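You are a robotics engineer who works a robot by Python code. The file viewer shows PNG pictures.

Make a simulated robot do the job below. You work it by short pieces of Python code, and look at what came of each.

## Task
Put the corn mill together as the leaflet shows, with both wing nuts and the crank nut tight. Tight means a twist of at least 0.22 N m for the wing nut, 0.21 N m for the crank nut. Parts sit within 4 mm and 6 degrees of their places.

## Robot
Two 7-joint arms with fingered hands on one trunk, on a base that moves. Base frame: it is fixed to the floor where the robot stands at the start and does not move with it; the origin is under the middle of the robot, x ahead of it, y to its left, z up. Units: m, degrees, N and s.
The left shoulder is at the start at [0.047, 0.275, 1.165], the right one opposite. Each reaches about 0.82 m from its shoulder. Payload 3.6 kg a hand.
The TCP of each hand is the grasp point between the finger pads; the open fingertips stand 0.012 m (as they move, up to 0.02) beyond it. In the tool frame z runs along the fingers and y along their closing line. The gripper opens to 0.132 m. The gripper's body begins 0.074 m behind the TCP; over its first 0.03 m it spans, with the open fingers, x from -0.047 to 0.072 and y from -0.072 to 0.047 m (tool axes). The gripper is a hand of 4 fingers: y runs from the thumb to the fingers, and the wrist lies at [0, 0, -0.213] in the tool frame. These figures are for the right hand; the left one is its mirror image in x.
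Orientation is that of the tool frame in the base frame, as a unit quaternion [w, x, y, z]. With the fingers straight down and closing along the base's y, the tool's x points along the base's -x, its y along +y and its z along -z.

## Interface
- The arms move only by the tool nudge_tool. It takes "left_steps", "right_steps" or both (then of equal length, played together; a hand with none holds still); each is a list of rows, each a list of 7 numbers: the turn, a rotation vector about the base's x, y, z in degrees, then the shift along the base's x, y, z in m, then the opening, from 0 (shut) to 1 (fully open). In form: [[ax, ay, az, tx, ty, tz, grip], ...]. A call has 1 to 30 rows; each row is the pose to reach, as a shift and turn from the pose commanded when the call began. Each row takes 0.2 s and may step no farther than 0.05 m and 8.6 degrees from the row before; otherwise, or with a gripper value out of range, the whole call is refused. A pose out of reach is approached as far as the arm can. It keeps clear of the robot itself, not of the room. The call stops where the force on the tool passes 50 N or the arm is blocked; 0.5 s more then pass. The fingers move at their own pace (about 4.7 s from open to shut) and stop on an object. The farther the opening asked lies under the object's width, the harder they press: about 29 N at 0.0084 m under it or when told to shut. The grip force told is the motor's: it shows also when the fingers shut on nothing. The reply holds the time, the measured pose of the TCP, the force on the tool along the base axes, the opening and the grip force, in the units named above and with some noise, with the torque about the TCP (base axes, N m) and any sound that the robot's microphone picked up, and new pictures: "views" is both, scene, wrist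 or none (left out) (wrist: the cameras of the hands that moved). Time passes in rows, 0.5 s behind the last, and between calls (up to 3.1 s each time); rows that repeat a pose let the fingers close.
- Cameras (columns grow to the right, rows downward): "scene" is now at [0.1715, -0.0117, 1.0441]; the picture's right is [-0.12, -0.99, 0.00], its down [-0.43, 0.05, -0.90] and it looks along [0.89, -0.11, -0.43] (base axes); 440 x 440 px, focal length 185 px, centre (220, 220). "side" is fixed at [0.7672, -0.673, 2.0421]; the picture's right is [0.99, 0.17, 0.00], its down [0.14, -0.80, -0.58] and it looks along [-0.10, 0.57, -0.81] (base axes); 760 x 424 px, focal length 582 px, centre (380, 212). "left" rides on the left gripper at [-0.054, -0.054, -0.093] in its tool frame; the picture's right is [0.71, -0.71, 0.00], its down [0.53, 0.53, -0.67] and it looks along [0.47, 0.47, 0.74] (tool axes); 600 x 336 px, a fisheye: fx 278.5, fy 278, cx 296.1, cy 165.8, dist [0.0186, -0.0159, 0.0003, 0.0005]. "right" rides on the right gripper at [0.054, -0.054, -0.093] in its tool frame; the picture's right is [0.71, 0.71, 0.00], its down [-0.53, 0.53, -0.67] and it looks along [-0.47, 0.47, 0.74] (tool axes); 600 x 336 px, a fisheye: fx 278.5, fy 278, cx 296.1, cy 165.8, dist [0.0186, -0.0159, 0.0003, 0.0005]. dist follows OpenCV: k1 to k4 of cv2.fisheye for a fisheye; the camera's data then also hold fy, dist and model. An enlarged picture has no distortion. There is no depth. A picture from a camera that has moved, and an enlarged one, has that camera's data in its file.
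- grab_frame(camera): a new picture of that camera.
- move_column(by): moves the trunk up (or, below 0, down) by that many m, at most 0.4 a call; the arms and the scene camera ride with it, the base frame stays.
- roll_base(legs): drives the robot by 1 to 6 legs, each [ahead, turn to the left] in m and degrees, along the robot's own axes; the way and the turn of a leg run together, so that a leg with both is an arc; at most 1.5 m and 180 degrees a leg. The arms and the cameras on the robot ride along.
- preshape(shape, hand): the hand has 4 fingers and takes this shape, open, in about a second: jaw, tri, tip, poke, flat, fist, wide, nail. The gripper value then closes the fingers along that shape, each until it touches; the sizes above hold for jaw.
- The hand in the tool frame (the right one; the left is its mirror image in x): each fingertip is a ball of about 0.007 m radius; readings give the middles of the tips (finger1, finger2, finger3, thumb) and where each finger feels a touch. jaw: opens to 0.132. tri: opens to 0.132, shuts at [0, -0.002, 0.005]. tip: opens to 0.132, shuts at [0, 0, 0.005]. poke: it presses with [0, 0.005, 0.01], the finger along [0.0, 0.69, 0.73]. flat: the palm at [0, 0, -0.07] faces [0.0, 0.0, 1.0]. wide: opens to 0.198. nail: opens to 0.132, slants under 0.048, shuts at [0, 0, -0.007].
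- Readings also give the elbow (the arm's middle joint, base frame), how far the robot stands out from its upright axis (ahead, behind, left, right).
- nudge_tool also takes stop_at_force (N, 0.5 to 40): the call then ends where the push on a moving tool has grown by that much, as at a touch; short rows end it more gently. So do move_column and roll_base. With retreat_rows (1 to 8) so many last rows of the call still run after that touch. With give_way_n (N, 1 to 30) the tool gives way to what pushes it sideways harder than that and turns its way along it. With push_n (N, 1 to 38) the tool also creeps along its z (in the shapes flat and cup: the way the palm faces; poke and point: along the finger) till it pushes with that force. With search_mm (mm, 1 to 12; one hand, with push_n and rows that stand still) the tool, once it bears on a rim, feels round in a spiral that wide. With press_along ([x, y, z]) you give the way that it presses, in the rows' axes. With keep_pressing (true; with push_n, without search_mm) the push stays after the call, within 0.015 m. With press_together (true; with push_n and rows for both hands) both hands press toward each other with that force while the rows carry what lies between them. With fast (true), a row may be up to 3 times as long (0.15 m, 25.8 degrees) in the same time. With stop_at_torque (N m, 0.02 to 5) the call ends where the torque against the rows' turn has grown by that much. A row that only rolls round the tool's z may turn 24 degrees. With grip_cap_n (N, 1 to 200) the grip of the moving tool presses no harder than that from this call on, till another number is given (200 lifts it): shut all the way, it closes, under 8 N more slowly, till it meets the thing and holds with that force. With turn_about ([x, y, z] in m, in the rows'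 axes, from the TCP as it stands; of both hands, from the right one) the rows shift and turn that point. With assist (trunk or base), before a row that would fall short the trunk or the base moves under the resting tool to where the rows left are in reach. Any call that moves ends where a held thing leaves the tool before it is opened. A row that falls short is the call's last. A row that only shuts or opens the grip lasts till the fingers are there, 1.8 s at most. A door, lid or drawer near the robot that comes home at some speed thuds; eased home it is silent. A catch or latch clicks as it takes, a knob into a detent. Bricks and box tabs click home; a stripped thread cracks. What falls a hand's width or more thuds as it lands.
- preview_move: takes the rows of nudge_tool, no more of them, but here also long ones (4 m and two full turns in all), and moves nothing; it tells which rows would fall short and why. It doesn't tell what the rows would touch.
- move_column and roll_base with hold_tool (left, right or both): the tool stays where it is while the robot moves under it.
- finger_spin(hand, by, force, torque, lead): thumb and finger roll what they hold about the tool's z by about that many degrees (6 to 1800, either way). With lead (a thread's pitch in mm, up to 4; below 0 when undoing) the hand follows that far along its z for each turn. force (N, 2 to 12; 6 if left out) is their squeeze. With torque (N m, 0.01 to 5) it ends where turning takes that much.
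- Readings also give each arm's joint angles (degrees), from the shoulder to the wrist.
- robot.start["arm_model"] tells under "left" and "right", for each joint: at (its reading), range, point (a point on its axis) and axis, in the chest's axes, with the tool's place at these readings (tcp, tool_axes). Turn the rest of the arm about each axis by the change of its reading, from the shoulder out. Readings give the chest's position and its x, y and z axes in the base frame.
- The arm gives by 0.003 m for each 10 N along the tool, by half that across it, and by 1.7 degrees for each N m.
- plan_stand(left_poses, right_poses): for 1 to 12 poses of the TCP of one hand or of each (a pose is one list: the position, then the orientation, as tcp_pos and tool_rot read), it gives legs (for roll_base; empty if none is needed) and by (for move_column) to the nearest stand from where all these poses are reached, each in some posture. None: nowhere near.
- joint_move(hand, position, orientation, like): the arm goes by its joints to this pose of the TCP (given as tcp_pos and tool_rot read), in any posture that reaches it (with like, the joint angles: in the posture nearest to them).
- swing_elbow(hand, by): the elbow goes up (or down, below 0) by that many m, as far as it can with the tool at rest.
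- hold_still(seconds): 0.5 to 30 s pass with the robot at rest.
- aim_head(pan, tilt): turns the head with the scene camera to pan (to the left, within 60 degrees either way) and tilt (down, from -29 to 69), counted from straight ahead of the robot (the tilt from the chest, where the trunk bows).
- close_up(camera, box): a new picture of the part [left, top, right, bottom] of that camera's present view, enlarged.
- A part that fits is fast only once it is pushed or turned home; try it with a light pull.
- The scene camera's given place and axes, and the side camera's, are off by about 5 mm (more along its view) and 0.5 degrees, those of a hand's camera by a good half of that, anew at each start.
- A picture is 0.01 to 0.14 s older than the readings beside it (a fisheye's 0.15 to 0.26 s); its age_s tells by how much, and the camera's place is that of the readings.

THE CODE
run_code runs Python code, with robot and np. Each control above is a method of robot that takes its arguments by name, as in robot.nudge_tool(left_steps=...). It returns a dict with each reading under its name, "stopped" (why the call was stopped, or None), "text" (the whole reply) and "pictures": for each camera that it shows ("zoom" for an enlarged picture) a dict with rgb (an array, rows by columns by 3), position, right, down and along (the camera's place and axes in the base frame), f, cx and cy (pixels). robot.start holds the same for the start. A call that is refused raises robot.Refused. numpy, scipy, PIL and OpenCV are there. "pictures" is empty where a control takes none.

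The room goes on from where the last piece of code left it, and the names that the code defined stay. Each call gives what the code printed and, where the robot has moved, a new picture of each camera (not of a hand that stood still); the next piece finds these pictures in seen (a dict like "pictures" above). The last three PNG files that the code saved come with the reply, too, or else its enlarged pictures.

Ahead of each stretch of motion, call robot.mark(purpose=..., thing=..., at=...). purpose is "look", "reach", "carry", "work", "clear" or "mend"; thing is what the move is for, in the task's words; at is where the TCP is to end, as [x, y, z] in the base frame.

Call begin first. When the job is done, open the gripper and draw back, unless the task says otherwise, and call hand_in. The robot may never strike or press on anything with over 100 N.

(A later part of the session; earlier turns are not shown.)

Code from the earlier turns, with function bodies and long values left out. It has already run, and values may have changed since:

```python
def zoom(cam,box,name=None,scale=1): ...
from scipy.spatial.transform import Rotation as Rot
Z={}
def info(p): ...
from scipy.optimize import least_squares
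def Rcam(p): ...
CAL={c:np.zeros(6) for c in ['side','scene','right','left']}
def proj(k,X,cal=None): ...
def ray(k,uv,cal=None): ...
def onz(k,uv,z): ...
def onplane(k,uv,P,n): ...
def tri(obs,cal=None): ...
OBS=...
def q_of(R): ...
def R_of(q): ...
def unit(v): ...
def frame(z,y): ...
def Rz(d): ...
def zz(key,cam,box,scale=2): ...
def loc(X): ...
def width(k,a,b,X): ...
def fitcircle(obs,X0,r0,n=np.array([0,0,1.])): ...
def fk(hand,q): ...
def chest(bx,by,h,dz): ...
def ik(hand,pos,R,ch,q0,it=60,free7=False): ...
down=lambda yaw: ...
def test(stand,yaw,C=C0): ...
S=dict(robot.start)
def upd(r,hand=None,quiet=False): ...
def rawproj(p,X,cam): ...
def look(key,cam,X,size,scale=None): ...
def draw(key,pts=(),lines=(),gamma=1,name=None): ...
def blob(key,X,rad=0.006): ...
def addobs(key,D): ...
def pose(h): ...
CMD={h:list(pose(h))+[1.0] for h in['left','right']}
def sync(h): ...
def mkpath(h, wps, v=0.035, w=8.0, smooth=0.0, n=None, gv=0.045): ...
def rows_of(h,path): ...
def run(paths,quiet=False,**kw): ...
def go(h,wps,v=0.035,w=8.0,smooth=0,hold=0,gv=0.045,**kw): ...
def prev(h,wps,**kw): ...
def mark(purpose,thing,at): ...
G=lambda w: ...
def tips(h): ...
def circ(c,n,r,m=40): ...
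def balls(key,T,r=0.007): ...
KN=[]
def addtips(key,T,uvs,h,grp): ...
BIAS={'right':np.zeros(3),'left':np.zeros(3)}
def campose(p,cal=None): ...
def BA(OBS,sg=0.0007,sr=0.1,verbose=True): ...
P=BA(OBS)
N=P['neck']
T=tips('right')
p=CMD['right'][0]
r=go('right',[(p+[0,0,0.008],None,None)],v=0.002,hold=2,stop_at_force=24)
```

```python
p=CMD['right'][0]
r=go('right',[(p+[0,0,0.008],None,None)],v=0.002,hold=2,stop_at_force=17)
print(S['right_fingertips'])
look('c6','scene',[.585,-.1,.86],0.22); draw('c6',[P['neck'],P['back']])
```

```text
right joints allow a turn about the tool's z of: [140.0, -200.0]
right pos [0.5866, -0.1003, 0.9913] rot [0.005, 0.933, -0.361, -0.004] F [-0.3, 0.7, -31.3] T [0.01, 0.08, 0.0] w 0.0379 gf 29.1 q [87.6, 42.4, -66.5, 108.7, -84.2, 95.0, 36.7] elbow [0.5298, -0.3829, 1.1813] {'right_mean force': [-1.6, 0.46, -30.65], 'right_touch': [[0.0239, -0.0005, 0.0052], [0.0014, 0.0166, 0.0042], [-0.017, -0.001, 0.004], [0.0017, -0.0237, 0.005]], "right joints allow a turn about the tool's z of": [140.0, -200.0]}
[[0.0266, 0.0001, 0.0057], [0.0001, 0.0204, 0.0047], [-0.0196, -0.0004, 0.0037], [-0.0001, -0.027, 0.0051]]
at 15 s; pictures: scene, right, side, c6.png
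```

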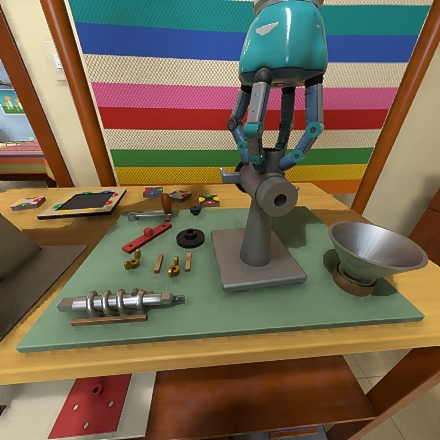

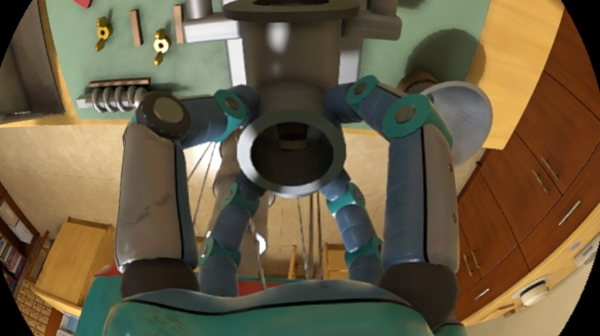

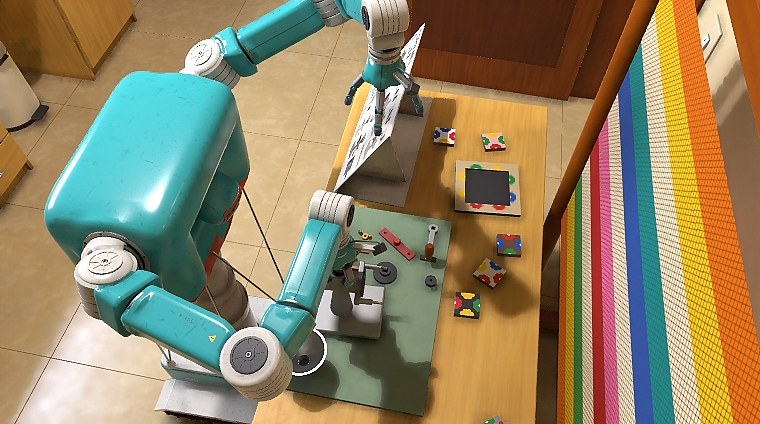

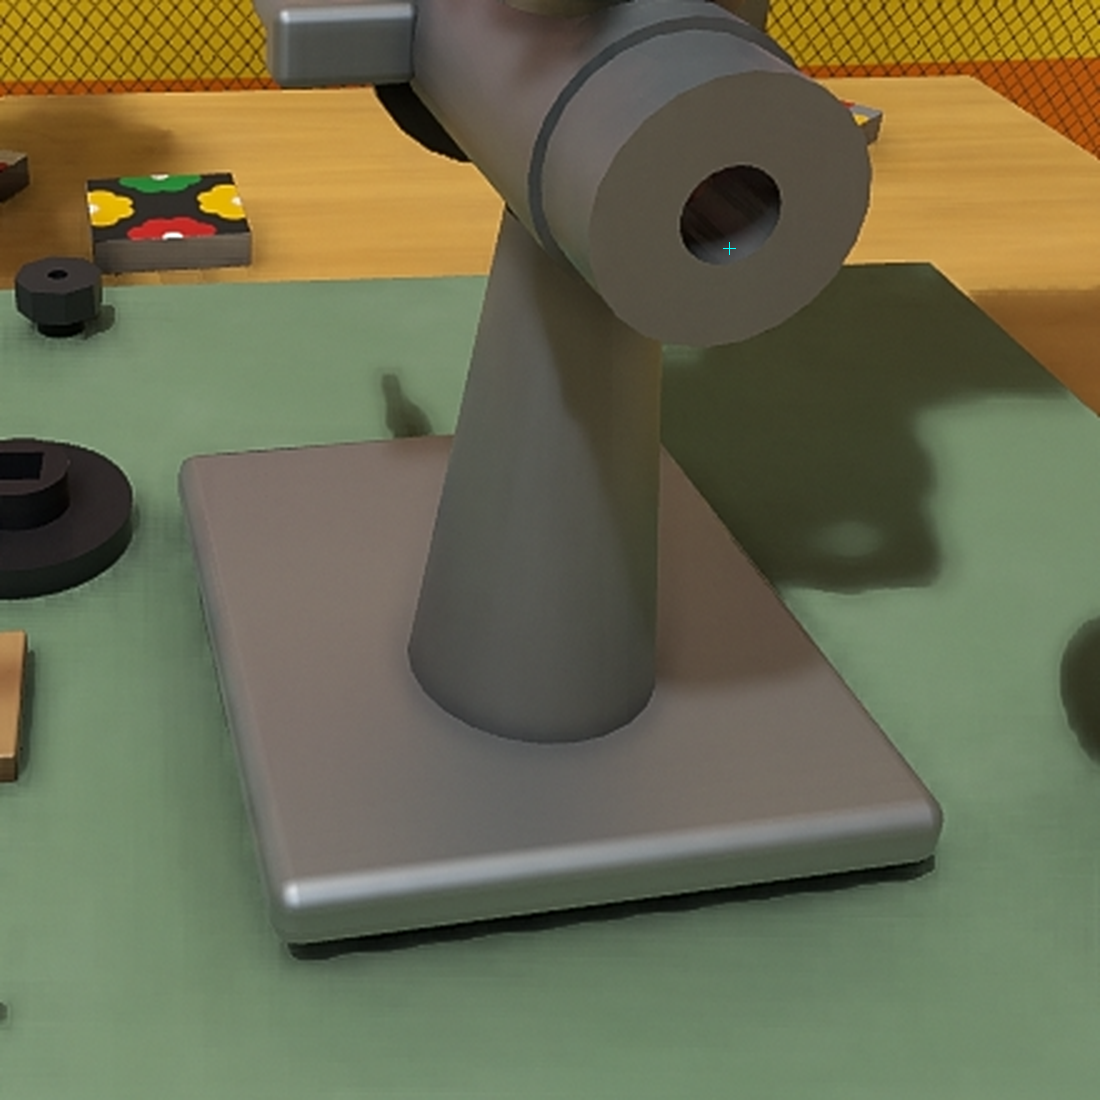

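```python
def test2(stand,yaw,C):
    ch=chest(*stand); a=Rz(yaw)@[1,0,0]; l=np.cross([0,0,1],a); print('stand',stand,'yaw',yaw,C); C=np.array(C)
    T=[('right','far',C+a*.09+l*.042,frame(-a,[0,0,1])),('right','far2',C+a*.13+l*.042,frame(-a,[0,0,1])),('right','mid',C+a*.14,frame(-a,[0,0,1])),('left','cr_on',C-a*.07,frame(a,[0,0,1])),('left','cr_on2',C-a*.115,frame(a,[0,0,1]))]
    for h,n,p,R in T:
        q,e,pts=ik(h,p,R,ch,robot.start[h+'_joint angles'],free7=True); print(' ',h,n,np.round(q),round(e*1000,1),'elbow',np.round(pts[3],2),'wrist',np.round(pts[5],3))
test2((.187,0,0,0),-70,[.6,-.11,.95])
test2((.187,0,0,0),-74,[.605,-.115,.95])
test2((.187,0,0,-.04),-72,[.605,-.115,.95])
test((.187,0,0,0),-72)
```

```text
stand (0.187, 0, 0, 0) yaw -70 [0.6, -0.11, 0.95]
  right far [ 49.  40. -42.  55. -30.  94.  83.] 0.0 elbow [ 0.46 -0.43  1.  ] wrist [ 0.743 -0.38   0.95 ]
  right far2 [ 53.  40. -43.  44. -30. 103.  79.] 0.2 elbow [ 0.47 -0.43  1.02] wrist [ 0.757 -0.418  0.95 ]
  right mid [ 46.  48. -43.  58. -26.  99.  80.] 0.0 elbow [ 0.44 -0.47  1.01] wrist [ 0.721 -0.441  0.95 ]
  left cr_on [  34.   36.  -58.  118. -156.    9. -158.] 0.0 elbow [0.4  0.43 0.93] wrist [0.503 0.156 0.95 ]
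  left cr_on2 [  31.   44.  -58.  123. -158.    6. -155.] 0.0 elbow [0.38 0.47 0.94] wrist [0.488 0.198 0.95 ]
stand (0.187, 0, 0, 0) yaw -74 [0.605, -0.115, 0.95]
  right far [ 46.  43. -40.  60. -30.  90.  83.] 0.0 elbow [ 0.45 -0.45  1.  ] wrist [ 0.729 -0.394  0.95 ]
  right far2 [ 49.  44. -42.  51. -28.  98.  80.] 0.1 elbow [ 0.46 -0.45  1.01] wrist [ 0.74  -0.433  0.95 ]
  right mid [ 42.  51. -41.  63. -25.  94.  80.] 0.0 elbow [ 0.42 -0.49  1.01] wrist [ 0.702 -0.454  0.95 ]
  left cr_on [  42.   38.  -64.  114. -159.    2. -149.] 0.0 elbow [0.43 0.43 0.96] wrist [0.527 0.157 0.95 ]
  left cr_on2 [  39.   47.  -63.  119. -161.   -1. -146.] 0.0 elbow [0.41 0.47 0.97] wrist [0.515 0.2   0.95 ]
stand (0.187, 0, 0, -0.04) yaw -72 [0.605, -0.115, 0.95]
  right far [ 49.  45. -40.  62. -28.  91.  88.] 0.2 elbow [ 0.46 -0.45  0.97] wrist [ 0.738 -0.39   0.95 ]
  right far2 [ 52.  45. -41.  53. -27.  98.  85.] 0.0 elbow [ 0.46 -0.45  0.99] wrist [ 0.751 -0.428  0.95 ]
  right mid [ 46.  53. -40.  65. -23.  95.  85.] 0.0 elbow [ 0.43 -0.49  0.99] wrist [ 0.714 -0.451  0.95 ]
  left cr_on [  42.   39.  -59.  120. -159.   11. -146.] 0.0 elbow [0.43 0.43 0.92] wrist [0.518 0.154 0.95 ]
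  left cr_on2 [  39.   47.  -58.  125. -159.    7. -145.] 0.0 elbow [0.41 0.47 0.94] wrist [0.504 0.197 0.95 ]
stand (0.187, 0, 0, 0) yaw -72
  right neck [ 89.  43. -72. 109. -85.  89. 174.] 0.2 elbow [ 0.53 -0.38  1.18]
  right auger [ 91.  -8. -86.  66. -93.  77. 182.] 0.0 elbow [ 0.5  -0.12  1.11]
  right augerin [ 74.  67. -65. 104. -88.  90. 142.] 0.0 elbow [ 0.45 -0.51  1.16]
  right disc [ 83.  13. -81.  66. -96.  79. 159.] 0.0 elbow [ 0.54 -0.24  1.1 ]
  right bar [ 89. -12. -79.  24. -92.  79. 143.] 0.1 elbow [ 0.49 -0.11  1.1 ]
  right w1 [ 88.  -0. -83.  62. -94.  78. 169.] 0.0 elbow [ 0.52 -0.16  1.1 ]
  right far [ 45.  43. -41.  66. -30.  87.  85.] 0.0 elbow [ 0.44 -0.45  0.99]
  right far2 [ 48.  44. -42.  55. -28.  97.  81.] 0.1 elbow [ 0.45 -0.45  1.01]
  right near [ 33.  56. -40.  88. -26.  79.  83.] 0.0 elbow [ 0.38 -0.51  1.  ]
  left crank [ 77.  27. -74.  54. -97.  81. -49.] 0.0 elbow [0.54 0.32 1.09]
  left cnut [ 86.  -0. -78.  22. -92.  78. -52.] 18.7 elbow [0.5  0.12 1.1 ]
  left cr_on [  35.   40.  -61.  120. -163.    6. -149.] 0.0 elbow [0.4  0.44 0.94]
  left cr_on2 [  30.   49.  -58.  125. -132.    2. -179.] 0.0 elbow [0.37 0.49 0.96]
at 15 s; pictures: none, as the robot has not moved
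```

```python
p=CMD['right'][0]
mark('carry','corn mill body',[0.604,-0.114,0.985])
r=go('right',[([p[0]+.002,p[1],p[2]+.002],down(135),None),([0.600,-0.106,p[2]+.002],down(100),None),([0.604,-0.114,p[2]+.002],down(63),None)],v=0.004,w=5)
print(S['right_fingertips'])
if not r['stopped']:
    r=go('right',[([0.604,-0.113,0.985],None,None)],v=0.004)
```

```text
right joints allow a turn about the tool's z of: [110.0, -230.0] | stopped in row 6 (right hand): the held thing left the tool; the commanded pose is now the measured one
right pos [0.5991, -0.104, 1.0079] rot [-0.004, 0.825, -0.566, 0.001] F [0.7, 1.0, 4.2] T [-0.01, 0.0, -0.02] w 0.0001 gf 2.4 q [89.4, 43.6, -66.2, 106.7, -83.0, 94.9, 60.8] elbow [0.5257, -0.3842, 1.1935] {'right_touch': [None, None, [-0.0069, 0.0017, 0.0079], None], "right joints allow a turn about the tool's z of": [110.0, -230.0]}
STOPPED: stopped in row 6 (right hand): the held thing left the tool; the commanded pose is now the measured one
[[0.0075, 0.0, 0.0062], [-0.0001, 0.0068, 0.0044], [-0.0076, -0.0008, 0.0058], [0.0003, -0.01, 0.0056]]
at 17 s; pictures: scene, right, side
```

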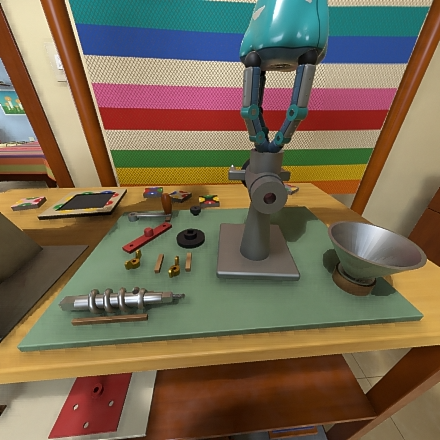

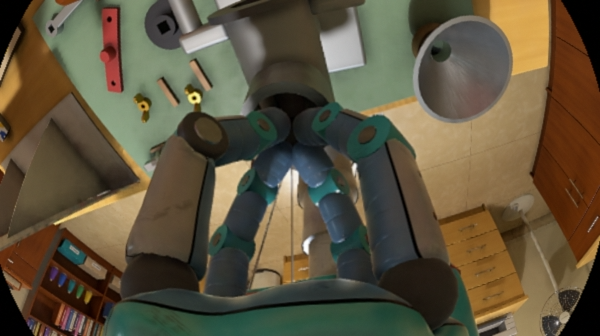

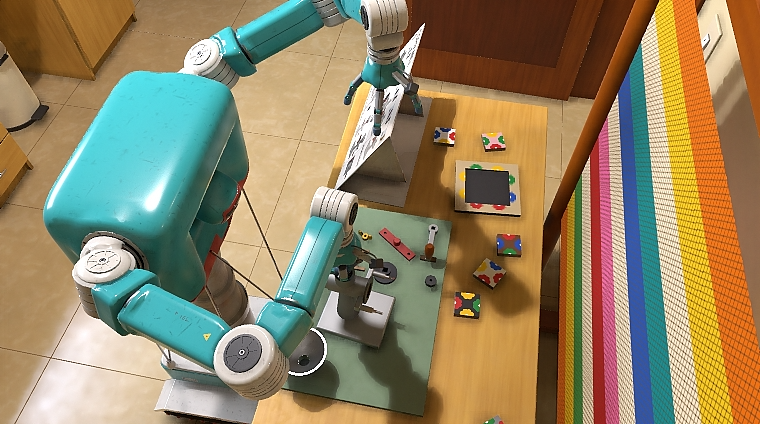

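```python
look('c7','scene',[.585,-.1,.92],0.2); 
look('s7','side',[.61,-.11,.9],0.3);
look('r7','right',[.6,-.1,.95],0.25);
```

```text
at 17 s; pictures: c7.png, s7.png, r7.png
```

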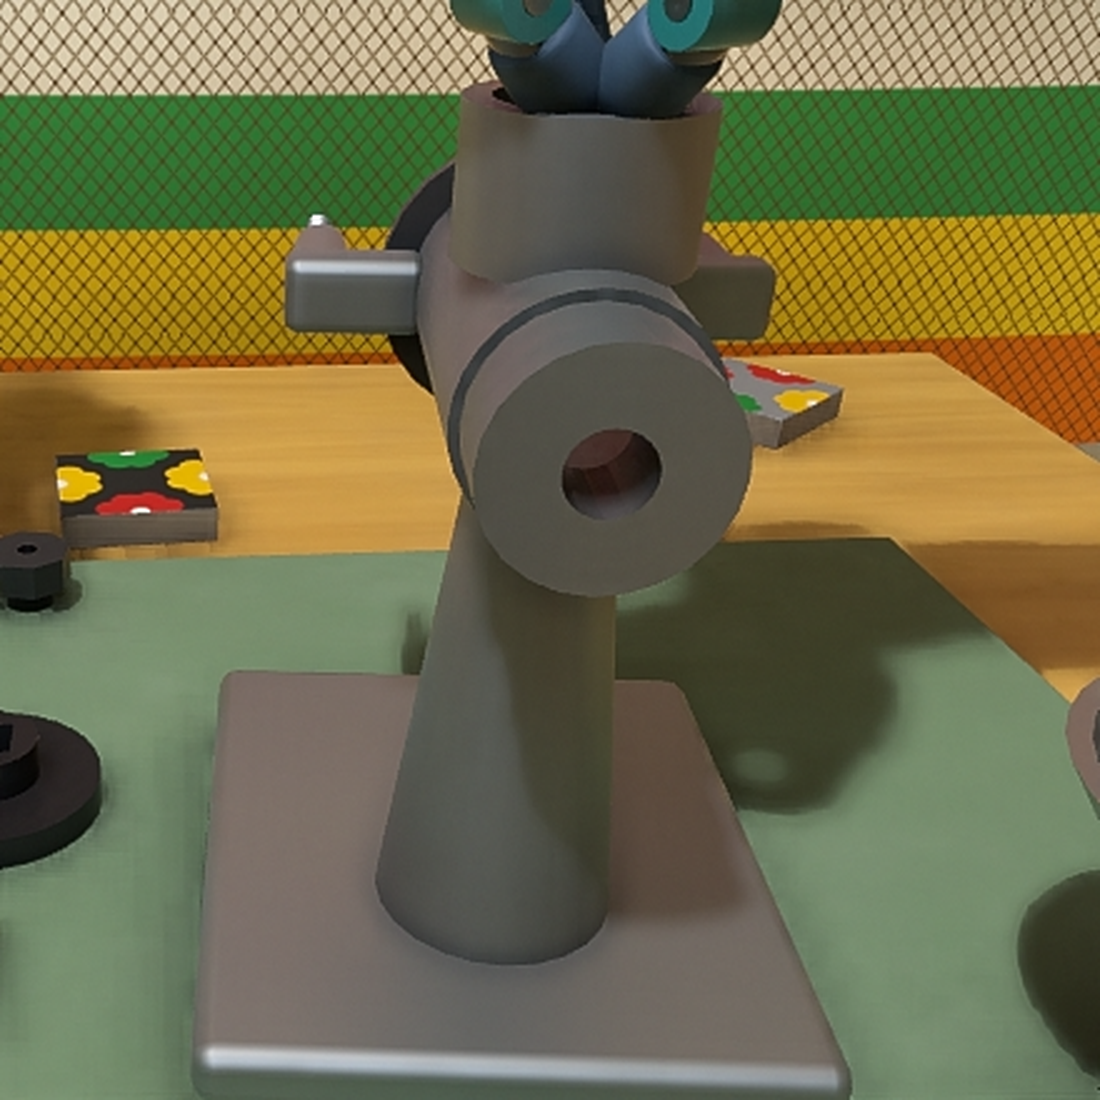

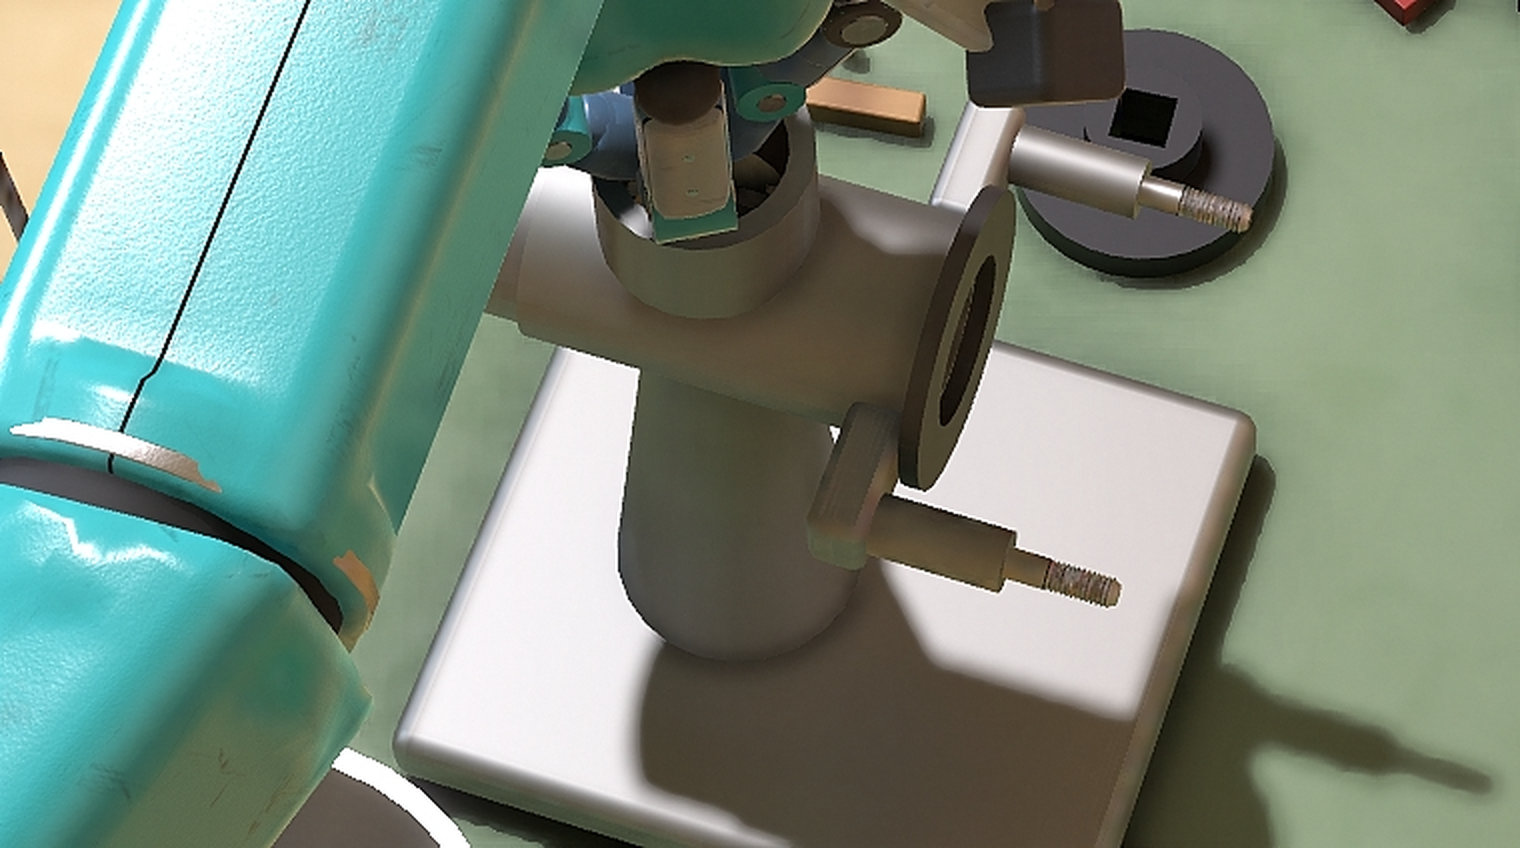

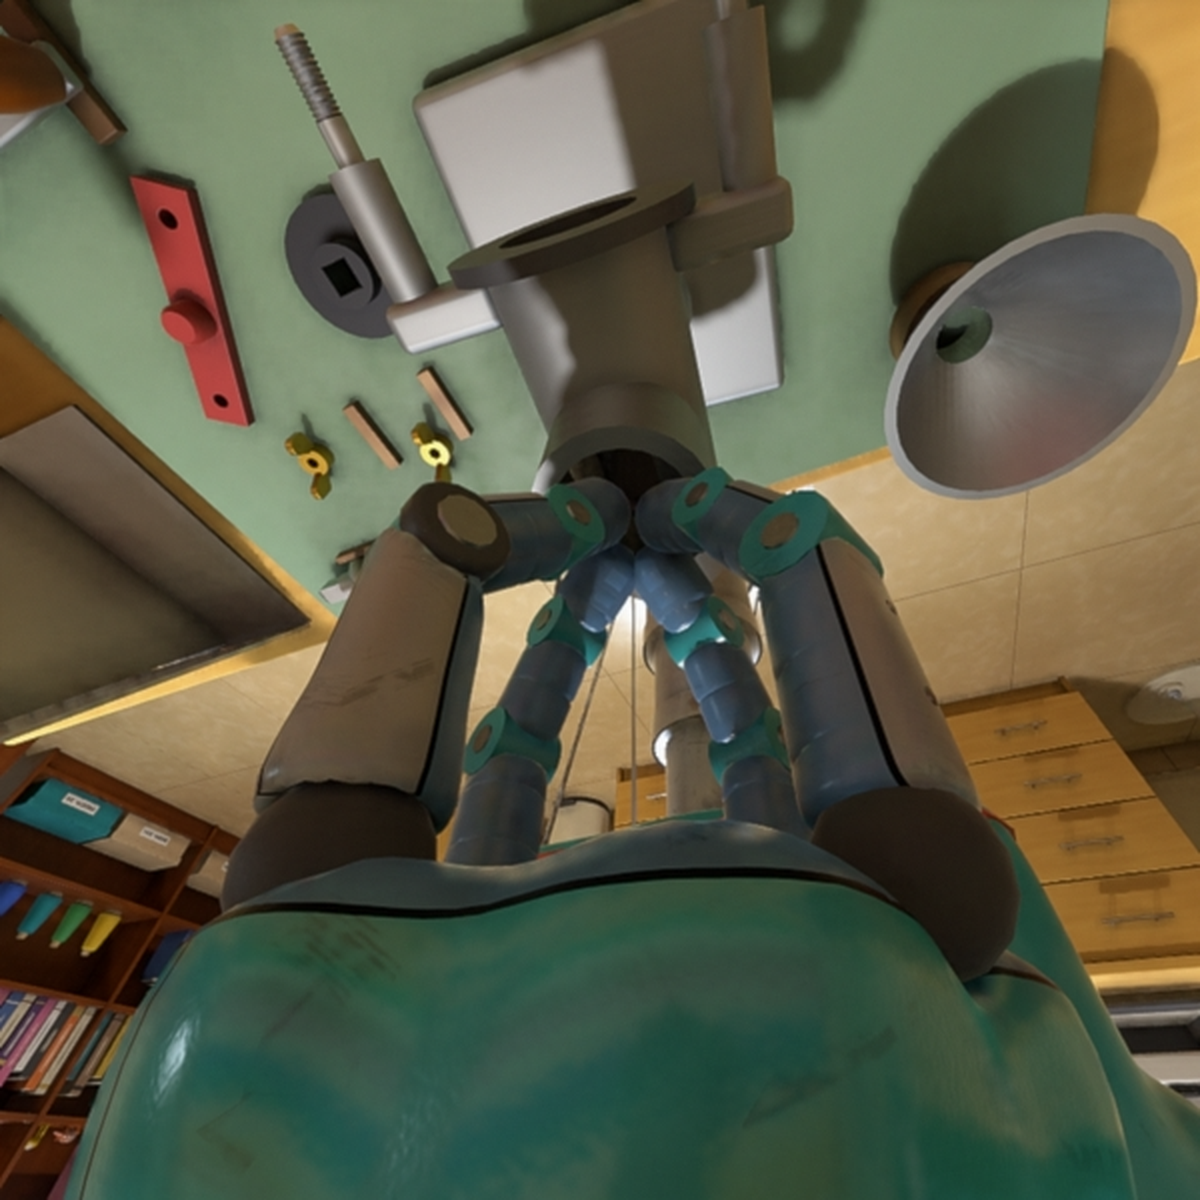

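```python
ZA=0.9505
MP=dict(neck=(0,0,.0455),studL=(.0963,.042,0),studR=(.0963,-.042,0),back=(-.0515,0,0),postL=(.0743,.042,0),postR=(.0743,-.042,0),bore=(.052,0,0))
def M(s,l=0,z=0,m=None):
    m=MILL if m is None else m; return np.array([m[0],m[1],ZA])+Rz(m[2])@[s,l,z]
def fitmill(obs,m0):
    def f(m): return np.concatenate([(proj(k,M(*(MP[n] if isinstance(n,str) else n),m=m))-uv)/Z[k]['scale']/Z[k]['f']*np.dot(M(0,m=m)-Z[k]['position'],Z[k]['along'])*1000 for k,n,uv in obs])
    s=least_squares(f,m0,x_scale=[.001,.001,1]); print('mill',s.x,np.round(s.fun,1)); return s.x
MILL=fitmill([('s7','studL',(1251,220)),('s7','studR',(1120,594)),('c7','back',(612,474)),('c7','neck',(591,97)),('r7','studL',(285,27)),('s7','bore',(968,340))],[.585,-.1,-10])
c=M(-0.008); Rg=down(MILL[2]+135)
mark('mend','corn mill body',[c[0],c[1],0.938])
CMD['right'][2]=0.0
r=go('right',[([.597,-.103,1.016],None,0.05),([c[0],c[1],1.02],Rg,G(.07)),([c[0],c[1],0.985],Rg,G(.086))],v=0.012,gv=0.05)
print(S['right_fingertips'])
look('c8','scene',[.585,-.1,.97],0.15); look('r8','right',M(0),0.15);
```

```text
mill [ 0.6019 -0.1029 -8.5535] [ 0.6  0.2  0.3  0.7 -0.3 -0.1 -0.1 -0.2  0.2  0.6  0.2  0.2]
right joints allow a turn about the tool's z of: [120.0, -210.0]
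right pos [0.5907, -0.101, 0.9837] rot [0.003, 0.893, -0.449, -0.002] F [0.1, 0.4, 0.0] T [0.01, 0.0, 0.0] w 0.0842 gf 0.1 q [86.8, 42.4, -67.3, 107.9, -85.4, 94.1, 46.4] elbow [0.5298, -0.3785, 1.1751] {"right joints allow a turn about the tool's z of": [120.0, -210.0]}
[[0.0488, -0.0004, 0.0051], [-0.001, 0.0486, 0.0045], [-0.0494, -0.0003, 0.0052], [0.0006, -0.049, 0.0051]]
at 21 s; pictures: scene, right, side, c8.png, r8.png
```

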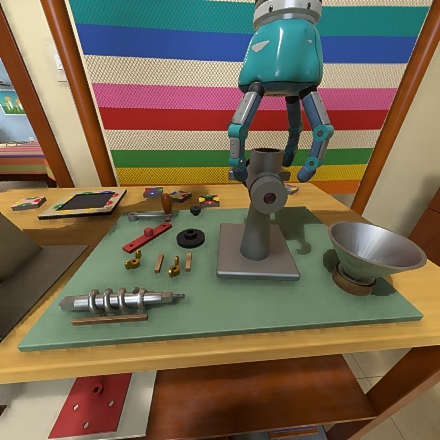

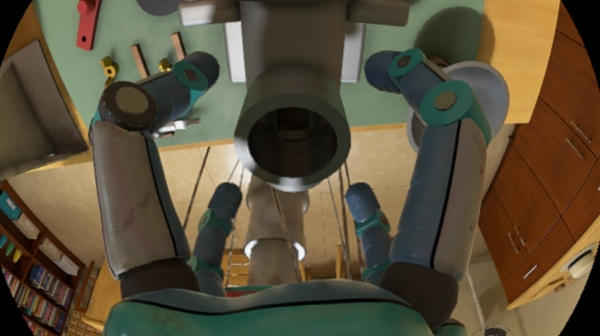

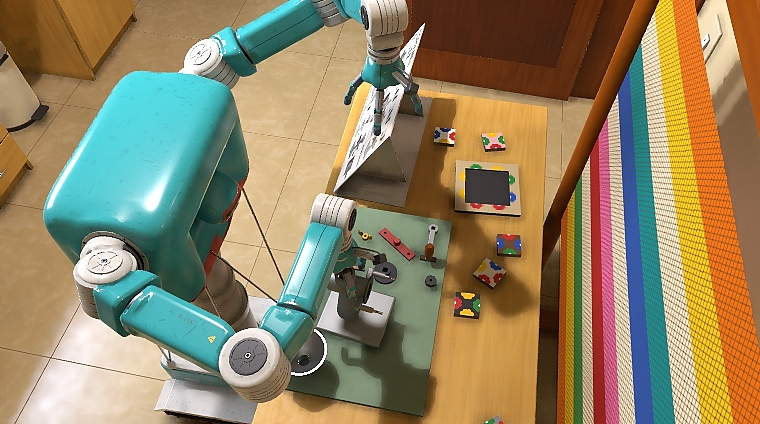

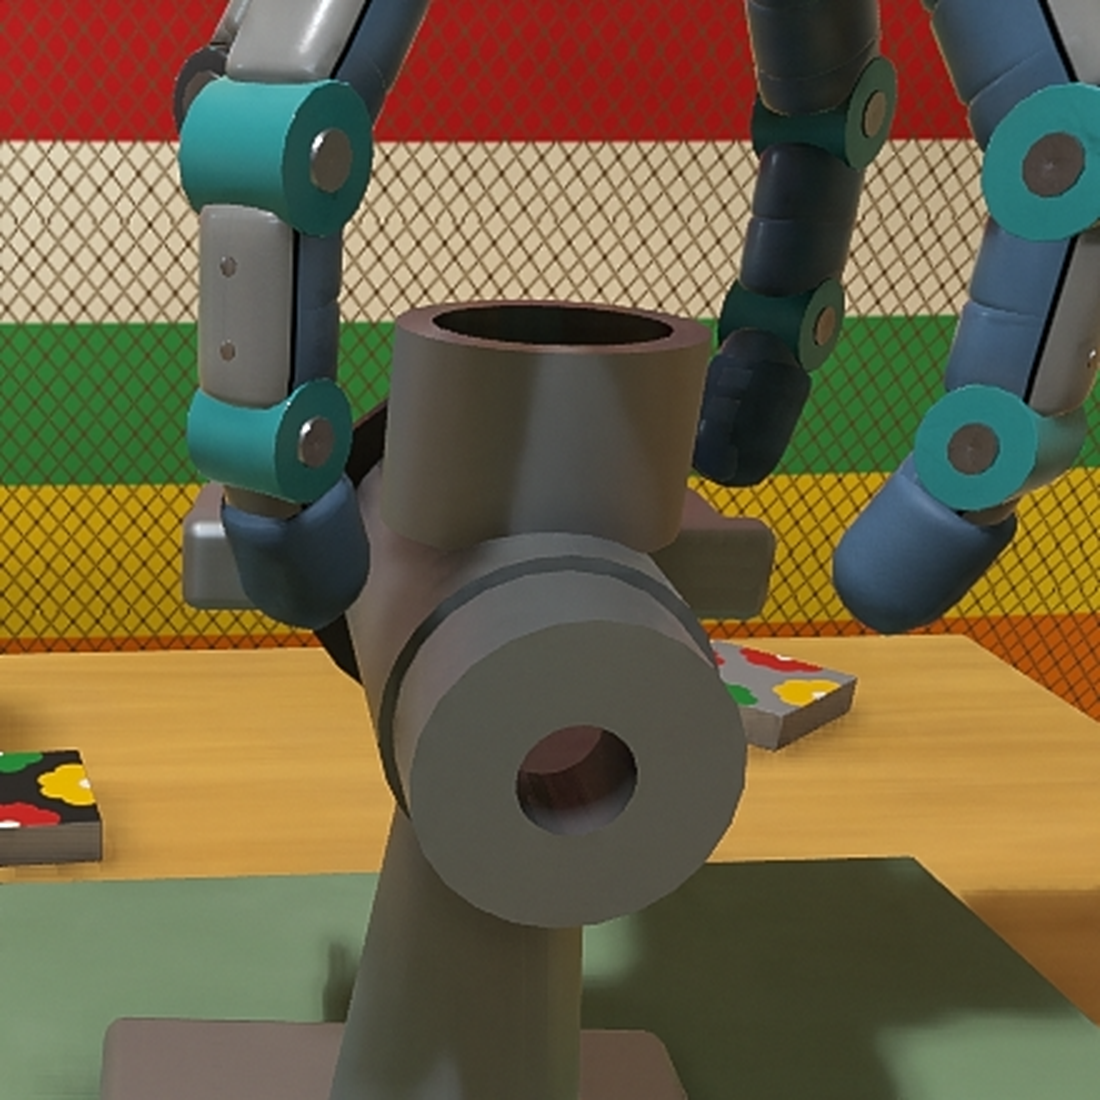

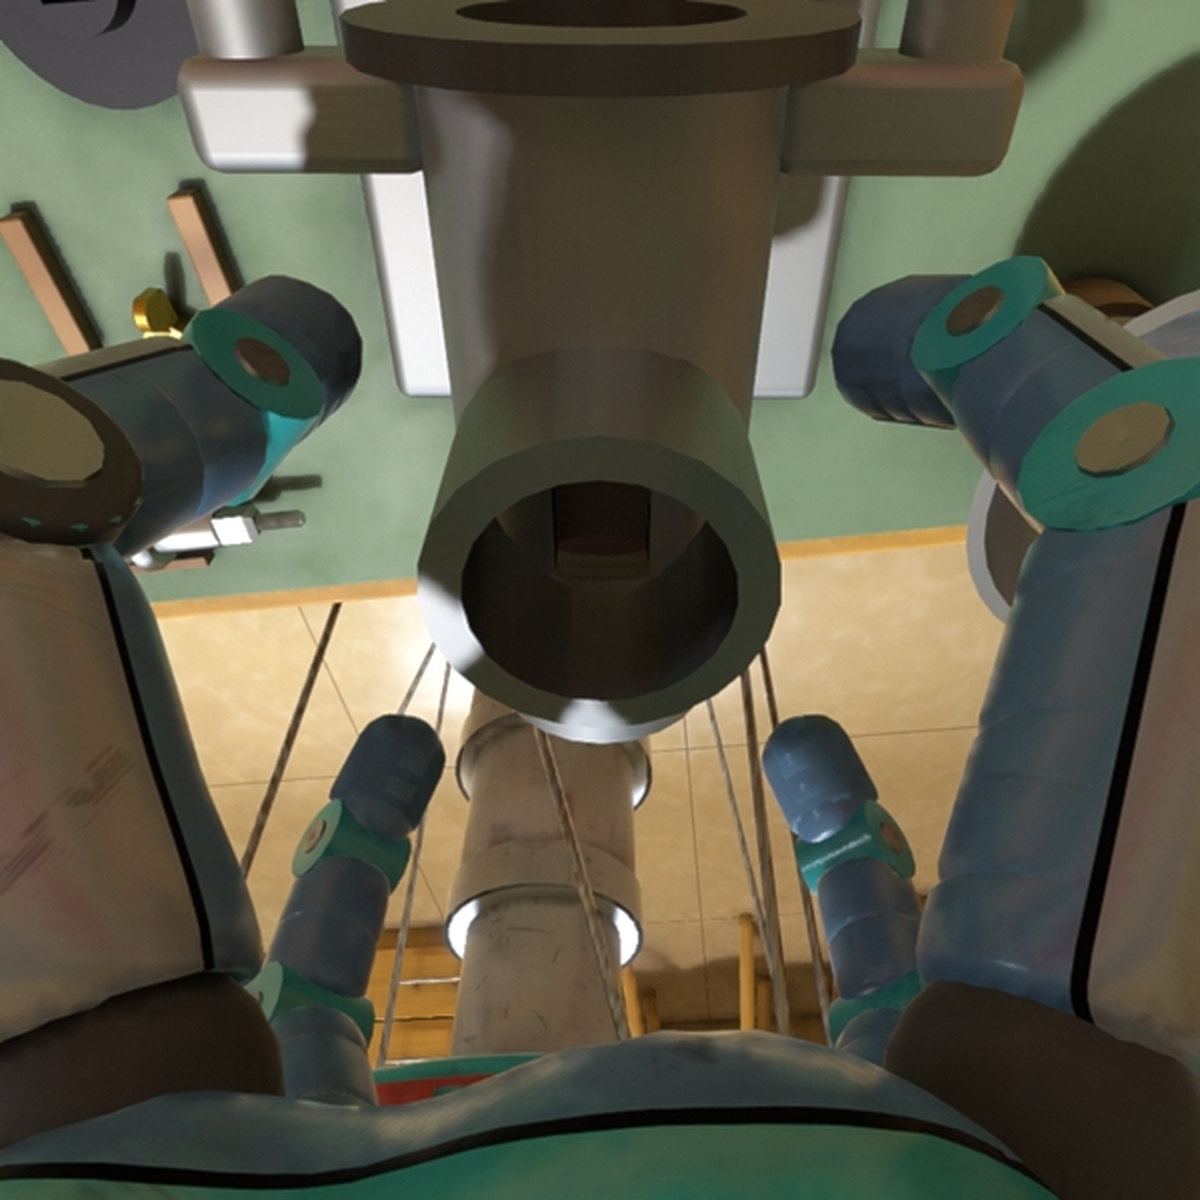

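```python
def rel(h,d=(0,0,0),g=None,rv=None,**kw):
    p,R,_=CMD[h]
    return go(h,[(p+np.array(d,float),None if rv is None else Rot.from_rotvec(np.radians(rv)).as_matrix()@R,g)],**kw)
def grip(h,g,n=2,**kw):
    CMD[h][2]=g; r=run({h:[tuple(CMD[h])]*n},**kw); print('tips',S[h+'_fingertips']); return r
a=Rz(MILL[2])@[1,0,0]; p=CMD['right'][0]
r=go('right',[(p-a*.002+[0,0,-.025],None,G(.080)),(p-a*.001+[0,0,-.038],None,G(.076)),(p+a*.002+[0,0,-.046],None,G(.068))],v=0.006,stop_at_force=8)
if not r['stopped']:
    grip('right',0)
look('c8','scene',[.585,-.1,.96],0.15);
```

```text
right joints allow a turn about the tool's z of: [120.0, -210.0]
right pos [0.5936, -0.102, 0.9376] rot [0.003, 0.893, -0.449, -0.002] F [-0.8, -0.6, -0.1] T [-0.03, 0.01, 0.04] w 0.0669 gf 0.0 q [82.5, 41.2, -70.5, 107.9, -90.8, 90.6, 46.0] elbow [0.5294, -0.3825, 1.1518] {"right joints allow a turn about the tool's z of": [120.0, -210.0]}
right joints allow a turn about the tool's z of: [120.0, -210.0]
right pos [0.5931, -0.1012, 0.9328] rot [0.009, 0.894, -0.448, 0.008] F [-1.1, 1.2, -7.2] T [-0.66, -0.21, 0.22] w 0.0443 gf 29.9 q [82.7, 40.7, -71.4, 108.1, -92.0, 90.9, 46.9] elbow [0.5285, -0.3802, 1.1516] {'right_mean force': [-0.21, 0.76, -1.4], 'right_touch': [[0.02, -0.0014, 0.0051], [-0.002, 0.019, -0.0018], [-0.0195, 0.0021, -0.0019], [0.0023, -0.0326, -0.0107]], "right joints allow a turn about the tool's z of": [120.0, -210.0]}
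tips [[0.0226, -0.001, 0.003], [0.0002, 0.0195, 0.0021], [-0.0187, 0.0, 0.0019], [0.0004, -0.0274, 0.0022]]
at 25 s; pictures: scene, right, side, c8.png
```

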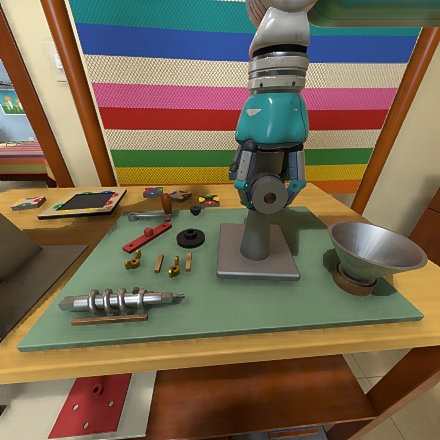

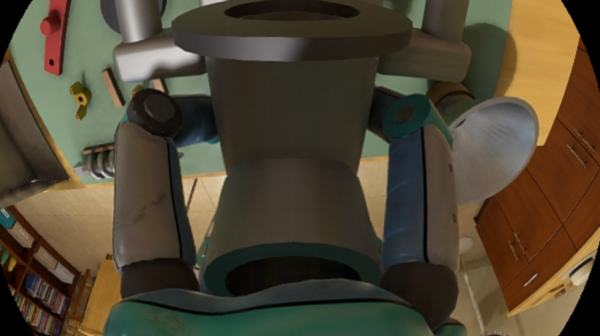

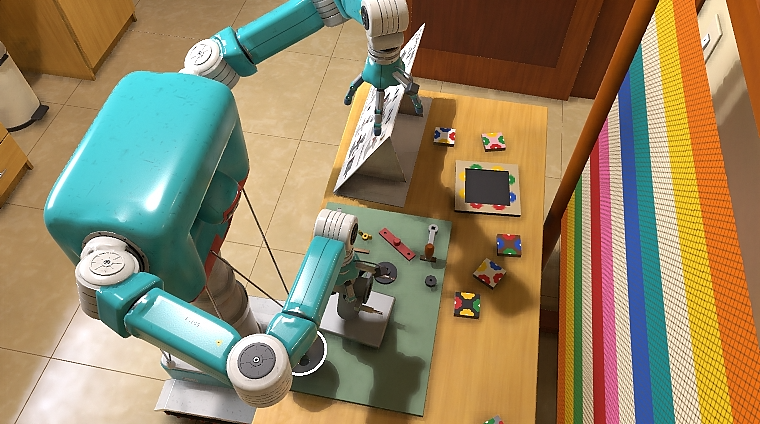

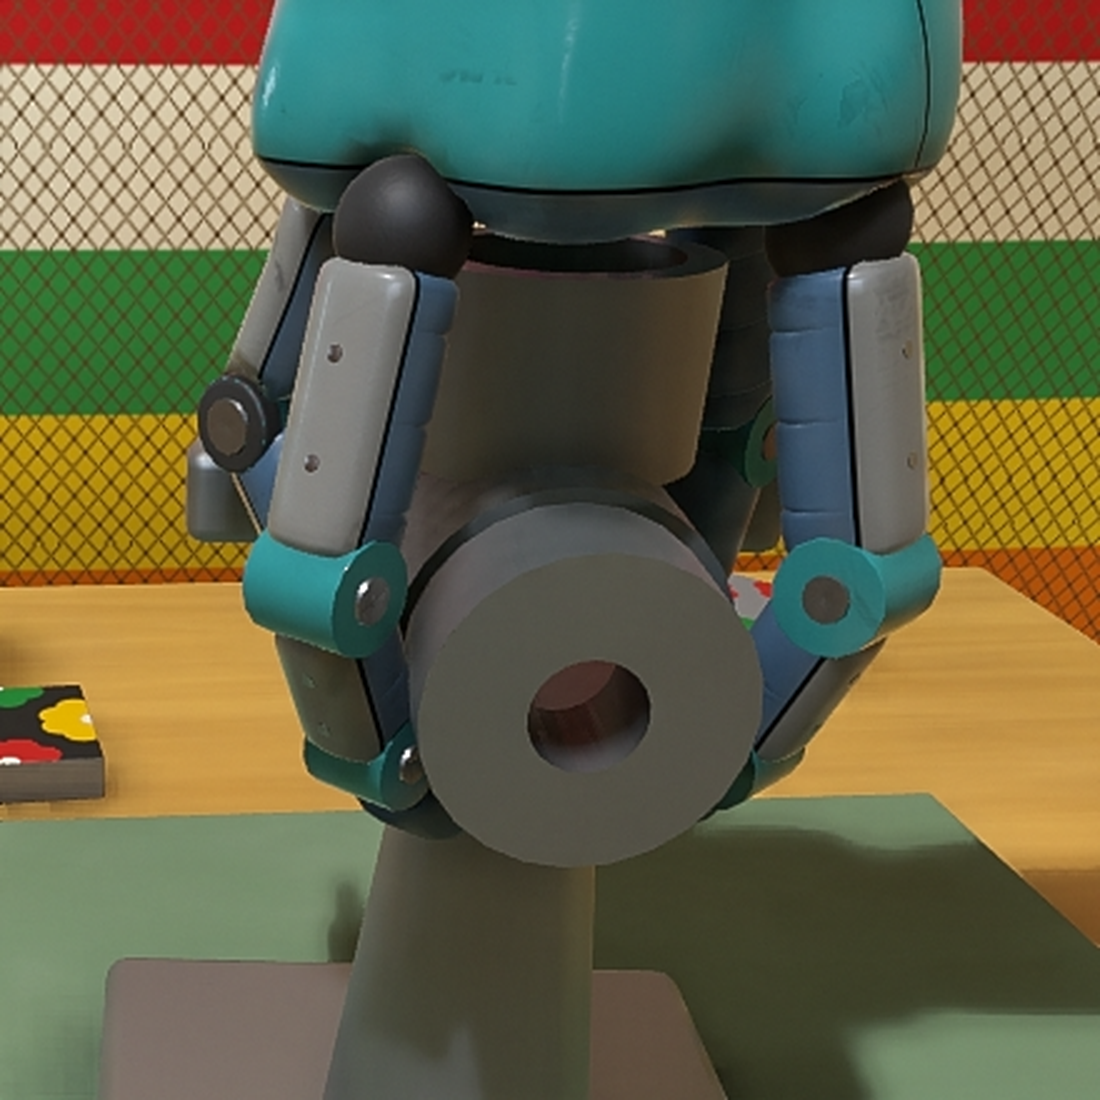

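```python
p0,R0,_=CMD['right']; c0=M(0); c1=np.array([.605,-.113,ZA]); tot=-72-MILL[2]
def turnpose(f,dz): return (c0+(c1-c0)*min(f,1)+Rz(tot*f)@(p0-c0)+[0,0,dz],Rz(tot*f)@R0,0)
mark('carry','corn mill body',turnpose(1,0)[0])
r=go('right',[turnpose(0,.009),turnpose(.45,.010)],v=0.004,w=5)
print(S['right_fingertips'])
look('s7','side',[.61,-.13,.9],0.3);
```

```text
right joints allow a turn about the tool's z of: [100.0, -240.0]
right pos [0.5978, -0.104, 0.9368] rot [0.007, 0.757, -0.653, 0.0] F [1.7, 2.4, -24.0] T [-0.33, 0.05, 0.26] w 0.0439 gf 29.1 q [82.7, 41.3, -70.6, 107.5, -90.9, 91.0, 74.0] elbow [0.5261, -0.3836, 1.1494] {'right_touch': [[0.0217, -0.0019, 0.0027], [-0.0021, 0.0191, -0.002], [-0.0177, 0.0014, -0.0013], [0.0018, -0.0312, -0.012]], "right joints allow a turn about the tool's z of": [100.0, -240.0]}
[[0.0226, -0.001, 0.003], [0.0002, 0.0195, 0.0021], [-0.0187, 0.0, 0.0019], [0.0004, -0.0274, 0.0022]]
at 27 s; pictures: scene, right, side, s7.png
```

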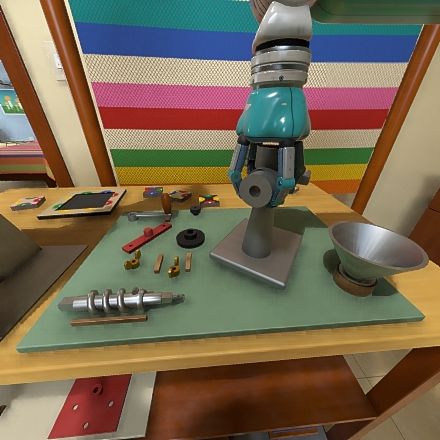

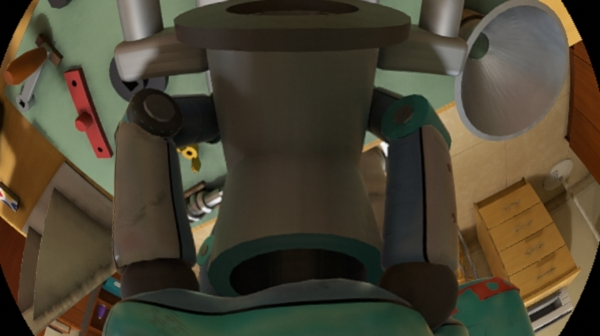

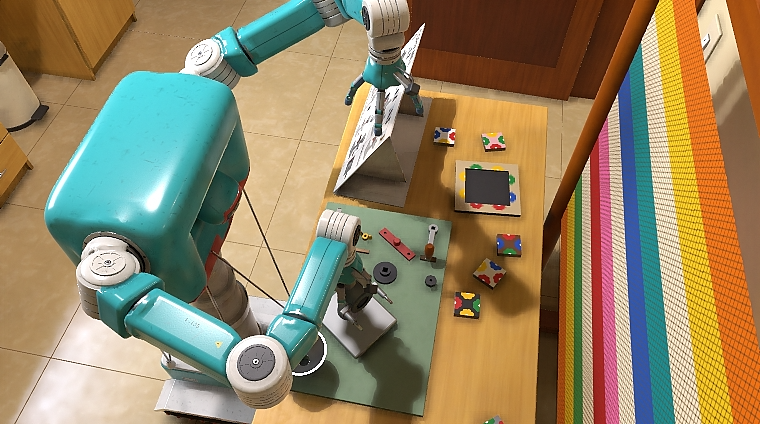

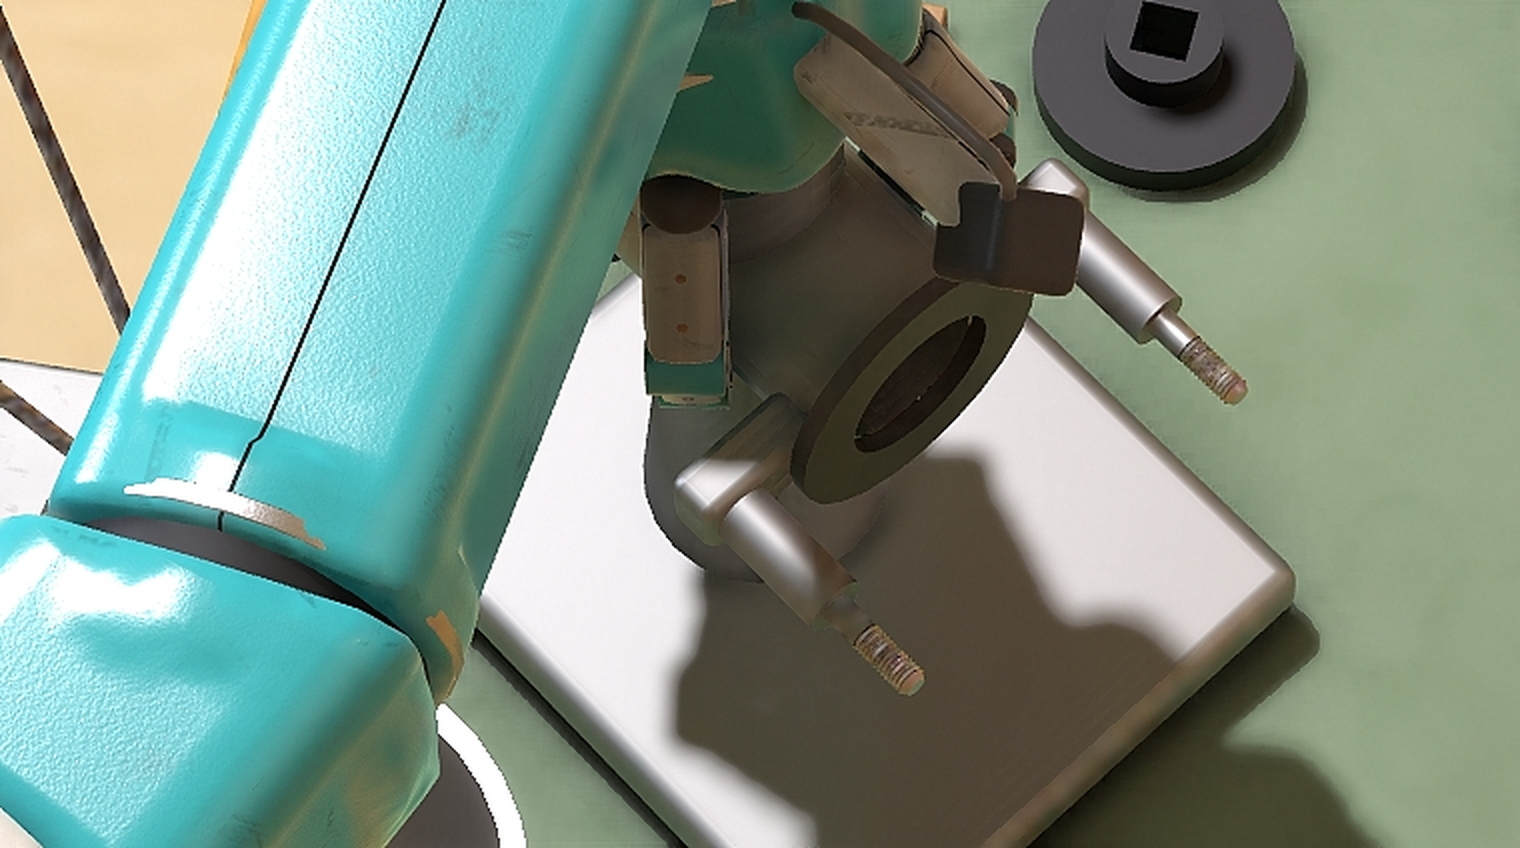

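```python
r=go('right',[turnpose(1.01,.010),turnpose(1.0,-.001)],v=0.004,w=5)
p=CMD['right'][0]; a=Rz(-72)@[1,0,0]
mark('clear','corn mill body',p+[0,0,.1])
r=go('right',[(None,None,G(.070))],gv=1)
print(S['right_fingertips'])
r=go('right',[(p-a*.003+[0,0,.010],None,G(.078)),(p-a*.004+[0,0,.025],None,G(.080)),(p-a*.002+[0,0,.06],None,G(.075)),(p+[0,0,.10],None,G(.07))],v=0.012)
look('s8','side',[.62,-.17,.93],0.27); look('c8','scene',[.6,-.13,.95],0.17); look('r8','right',[.62,-.17,.95],0.15);
```

```text
right joints allow a turn about the tool's z of: [60.0, -280.0]
right pos [0.6039, -0.1057, 0.9329] rot [-0.012, -0.524, 0.851, -0.003] F [4.6, 3.1, -10.1] T [-0.68, 0.58, 0.25] w 0.0439 gf 29.4 q [82.2, 40.8, -70.7, 105.5, -90.9, 91.2, 107.4] elbow [0.5304, -0.3815, 1.1502] {'right_touch': [[0.02, -0.0034, 0.0053], [-0.0017, 0.018, -0.0027], [-0.0183, 0.0025, -0.0007], [0.0016, -0.0314, -0.0108]], "right joints allow a turn about the tool's z of": [60.0, -280.0]}
right joints allow a turn about the tool's z of: [60.0, -280.0]
right pos [0.6042, -0.1052, 0.9326] rot [-0.022, -0.526, 0.85, -0.007] F [0.6, 0.6, -0.2] T [0.0, 0.02, 0.0] w 0.0708 gf 0.2 q [82.6, 39.9, -71.1, 103.9, -90.3, 92.1, 106.6] elbow [0.531, -0.3771, 1.1457] {'right_mean force': [0.0, -0.07, -2.08], "right joints allow a turn about the tool's z of": [60.0, -280.0]}
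[[0.0419, -0.0008, 0.0047], [-0.0001, 0.0415, 0.0045], [-0.042, -0.0005, 0.0053], [-0.0004, -0.0418, 0.0052]]
right joints allow a turn about the tool's z of: [60.0, -280.0]
right pos [0.6005, -0.1074, 1.0373] rot [-0.001, -0.522, 0.853, 0.0] F [0.0, -0.2, 0.2] T [-0.03, -0.02, 0.02] w 0.0694 gf 0.1 q [91.1, 44.0, -63.4, 104.5, -80.3, 98.7, 107.6] elbow [0.5255, -0.3838, 1.1981] {"right joints allow a turn about the tool's z of": [60.0, -280.0]}
at 34 s; pictures: scene, right, side, s8.png, c8.png, r8.png
```

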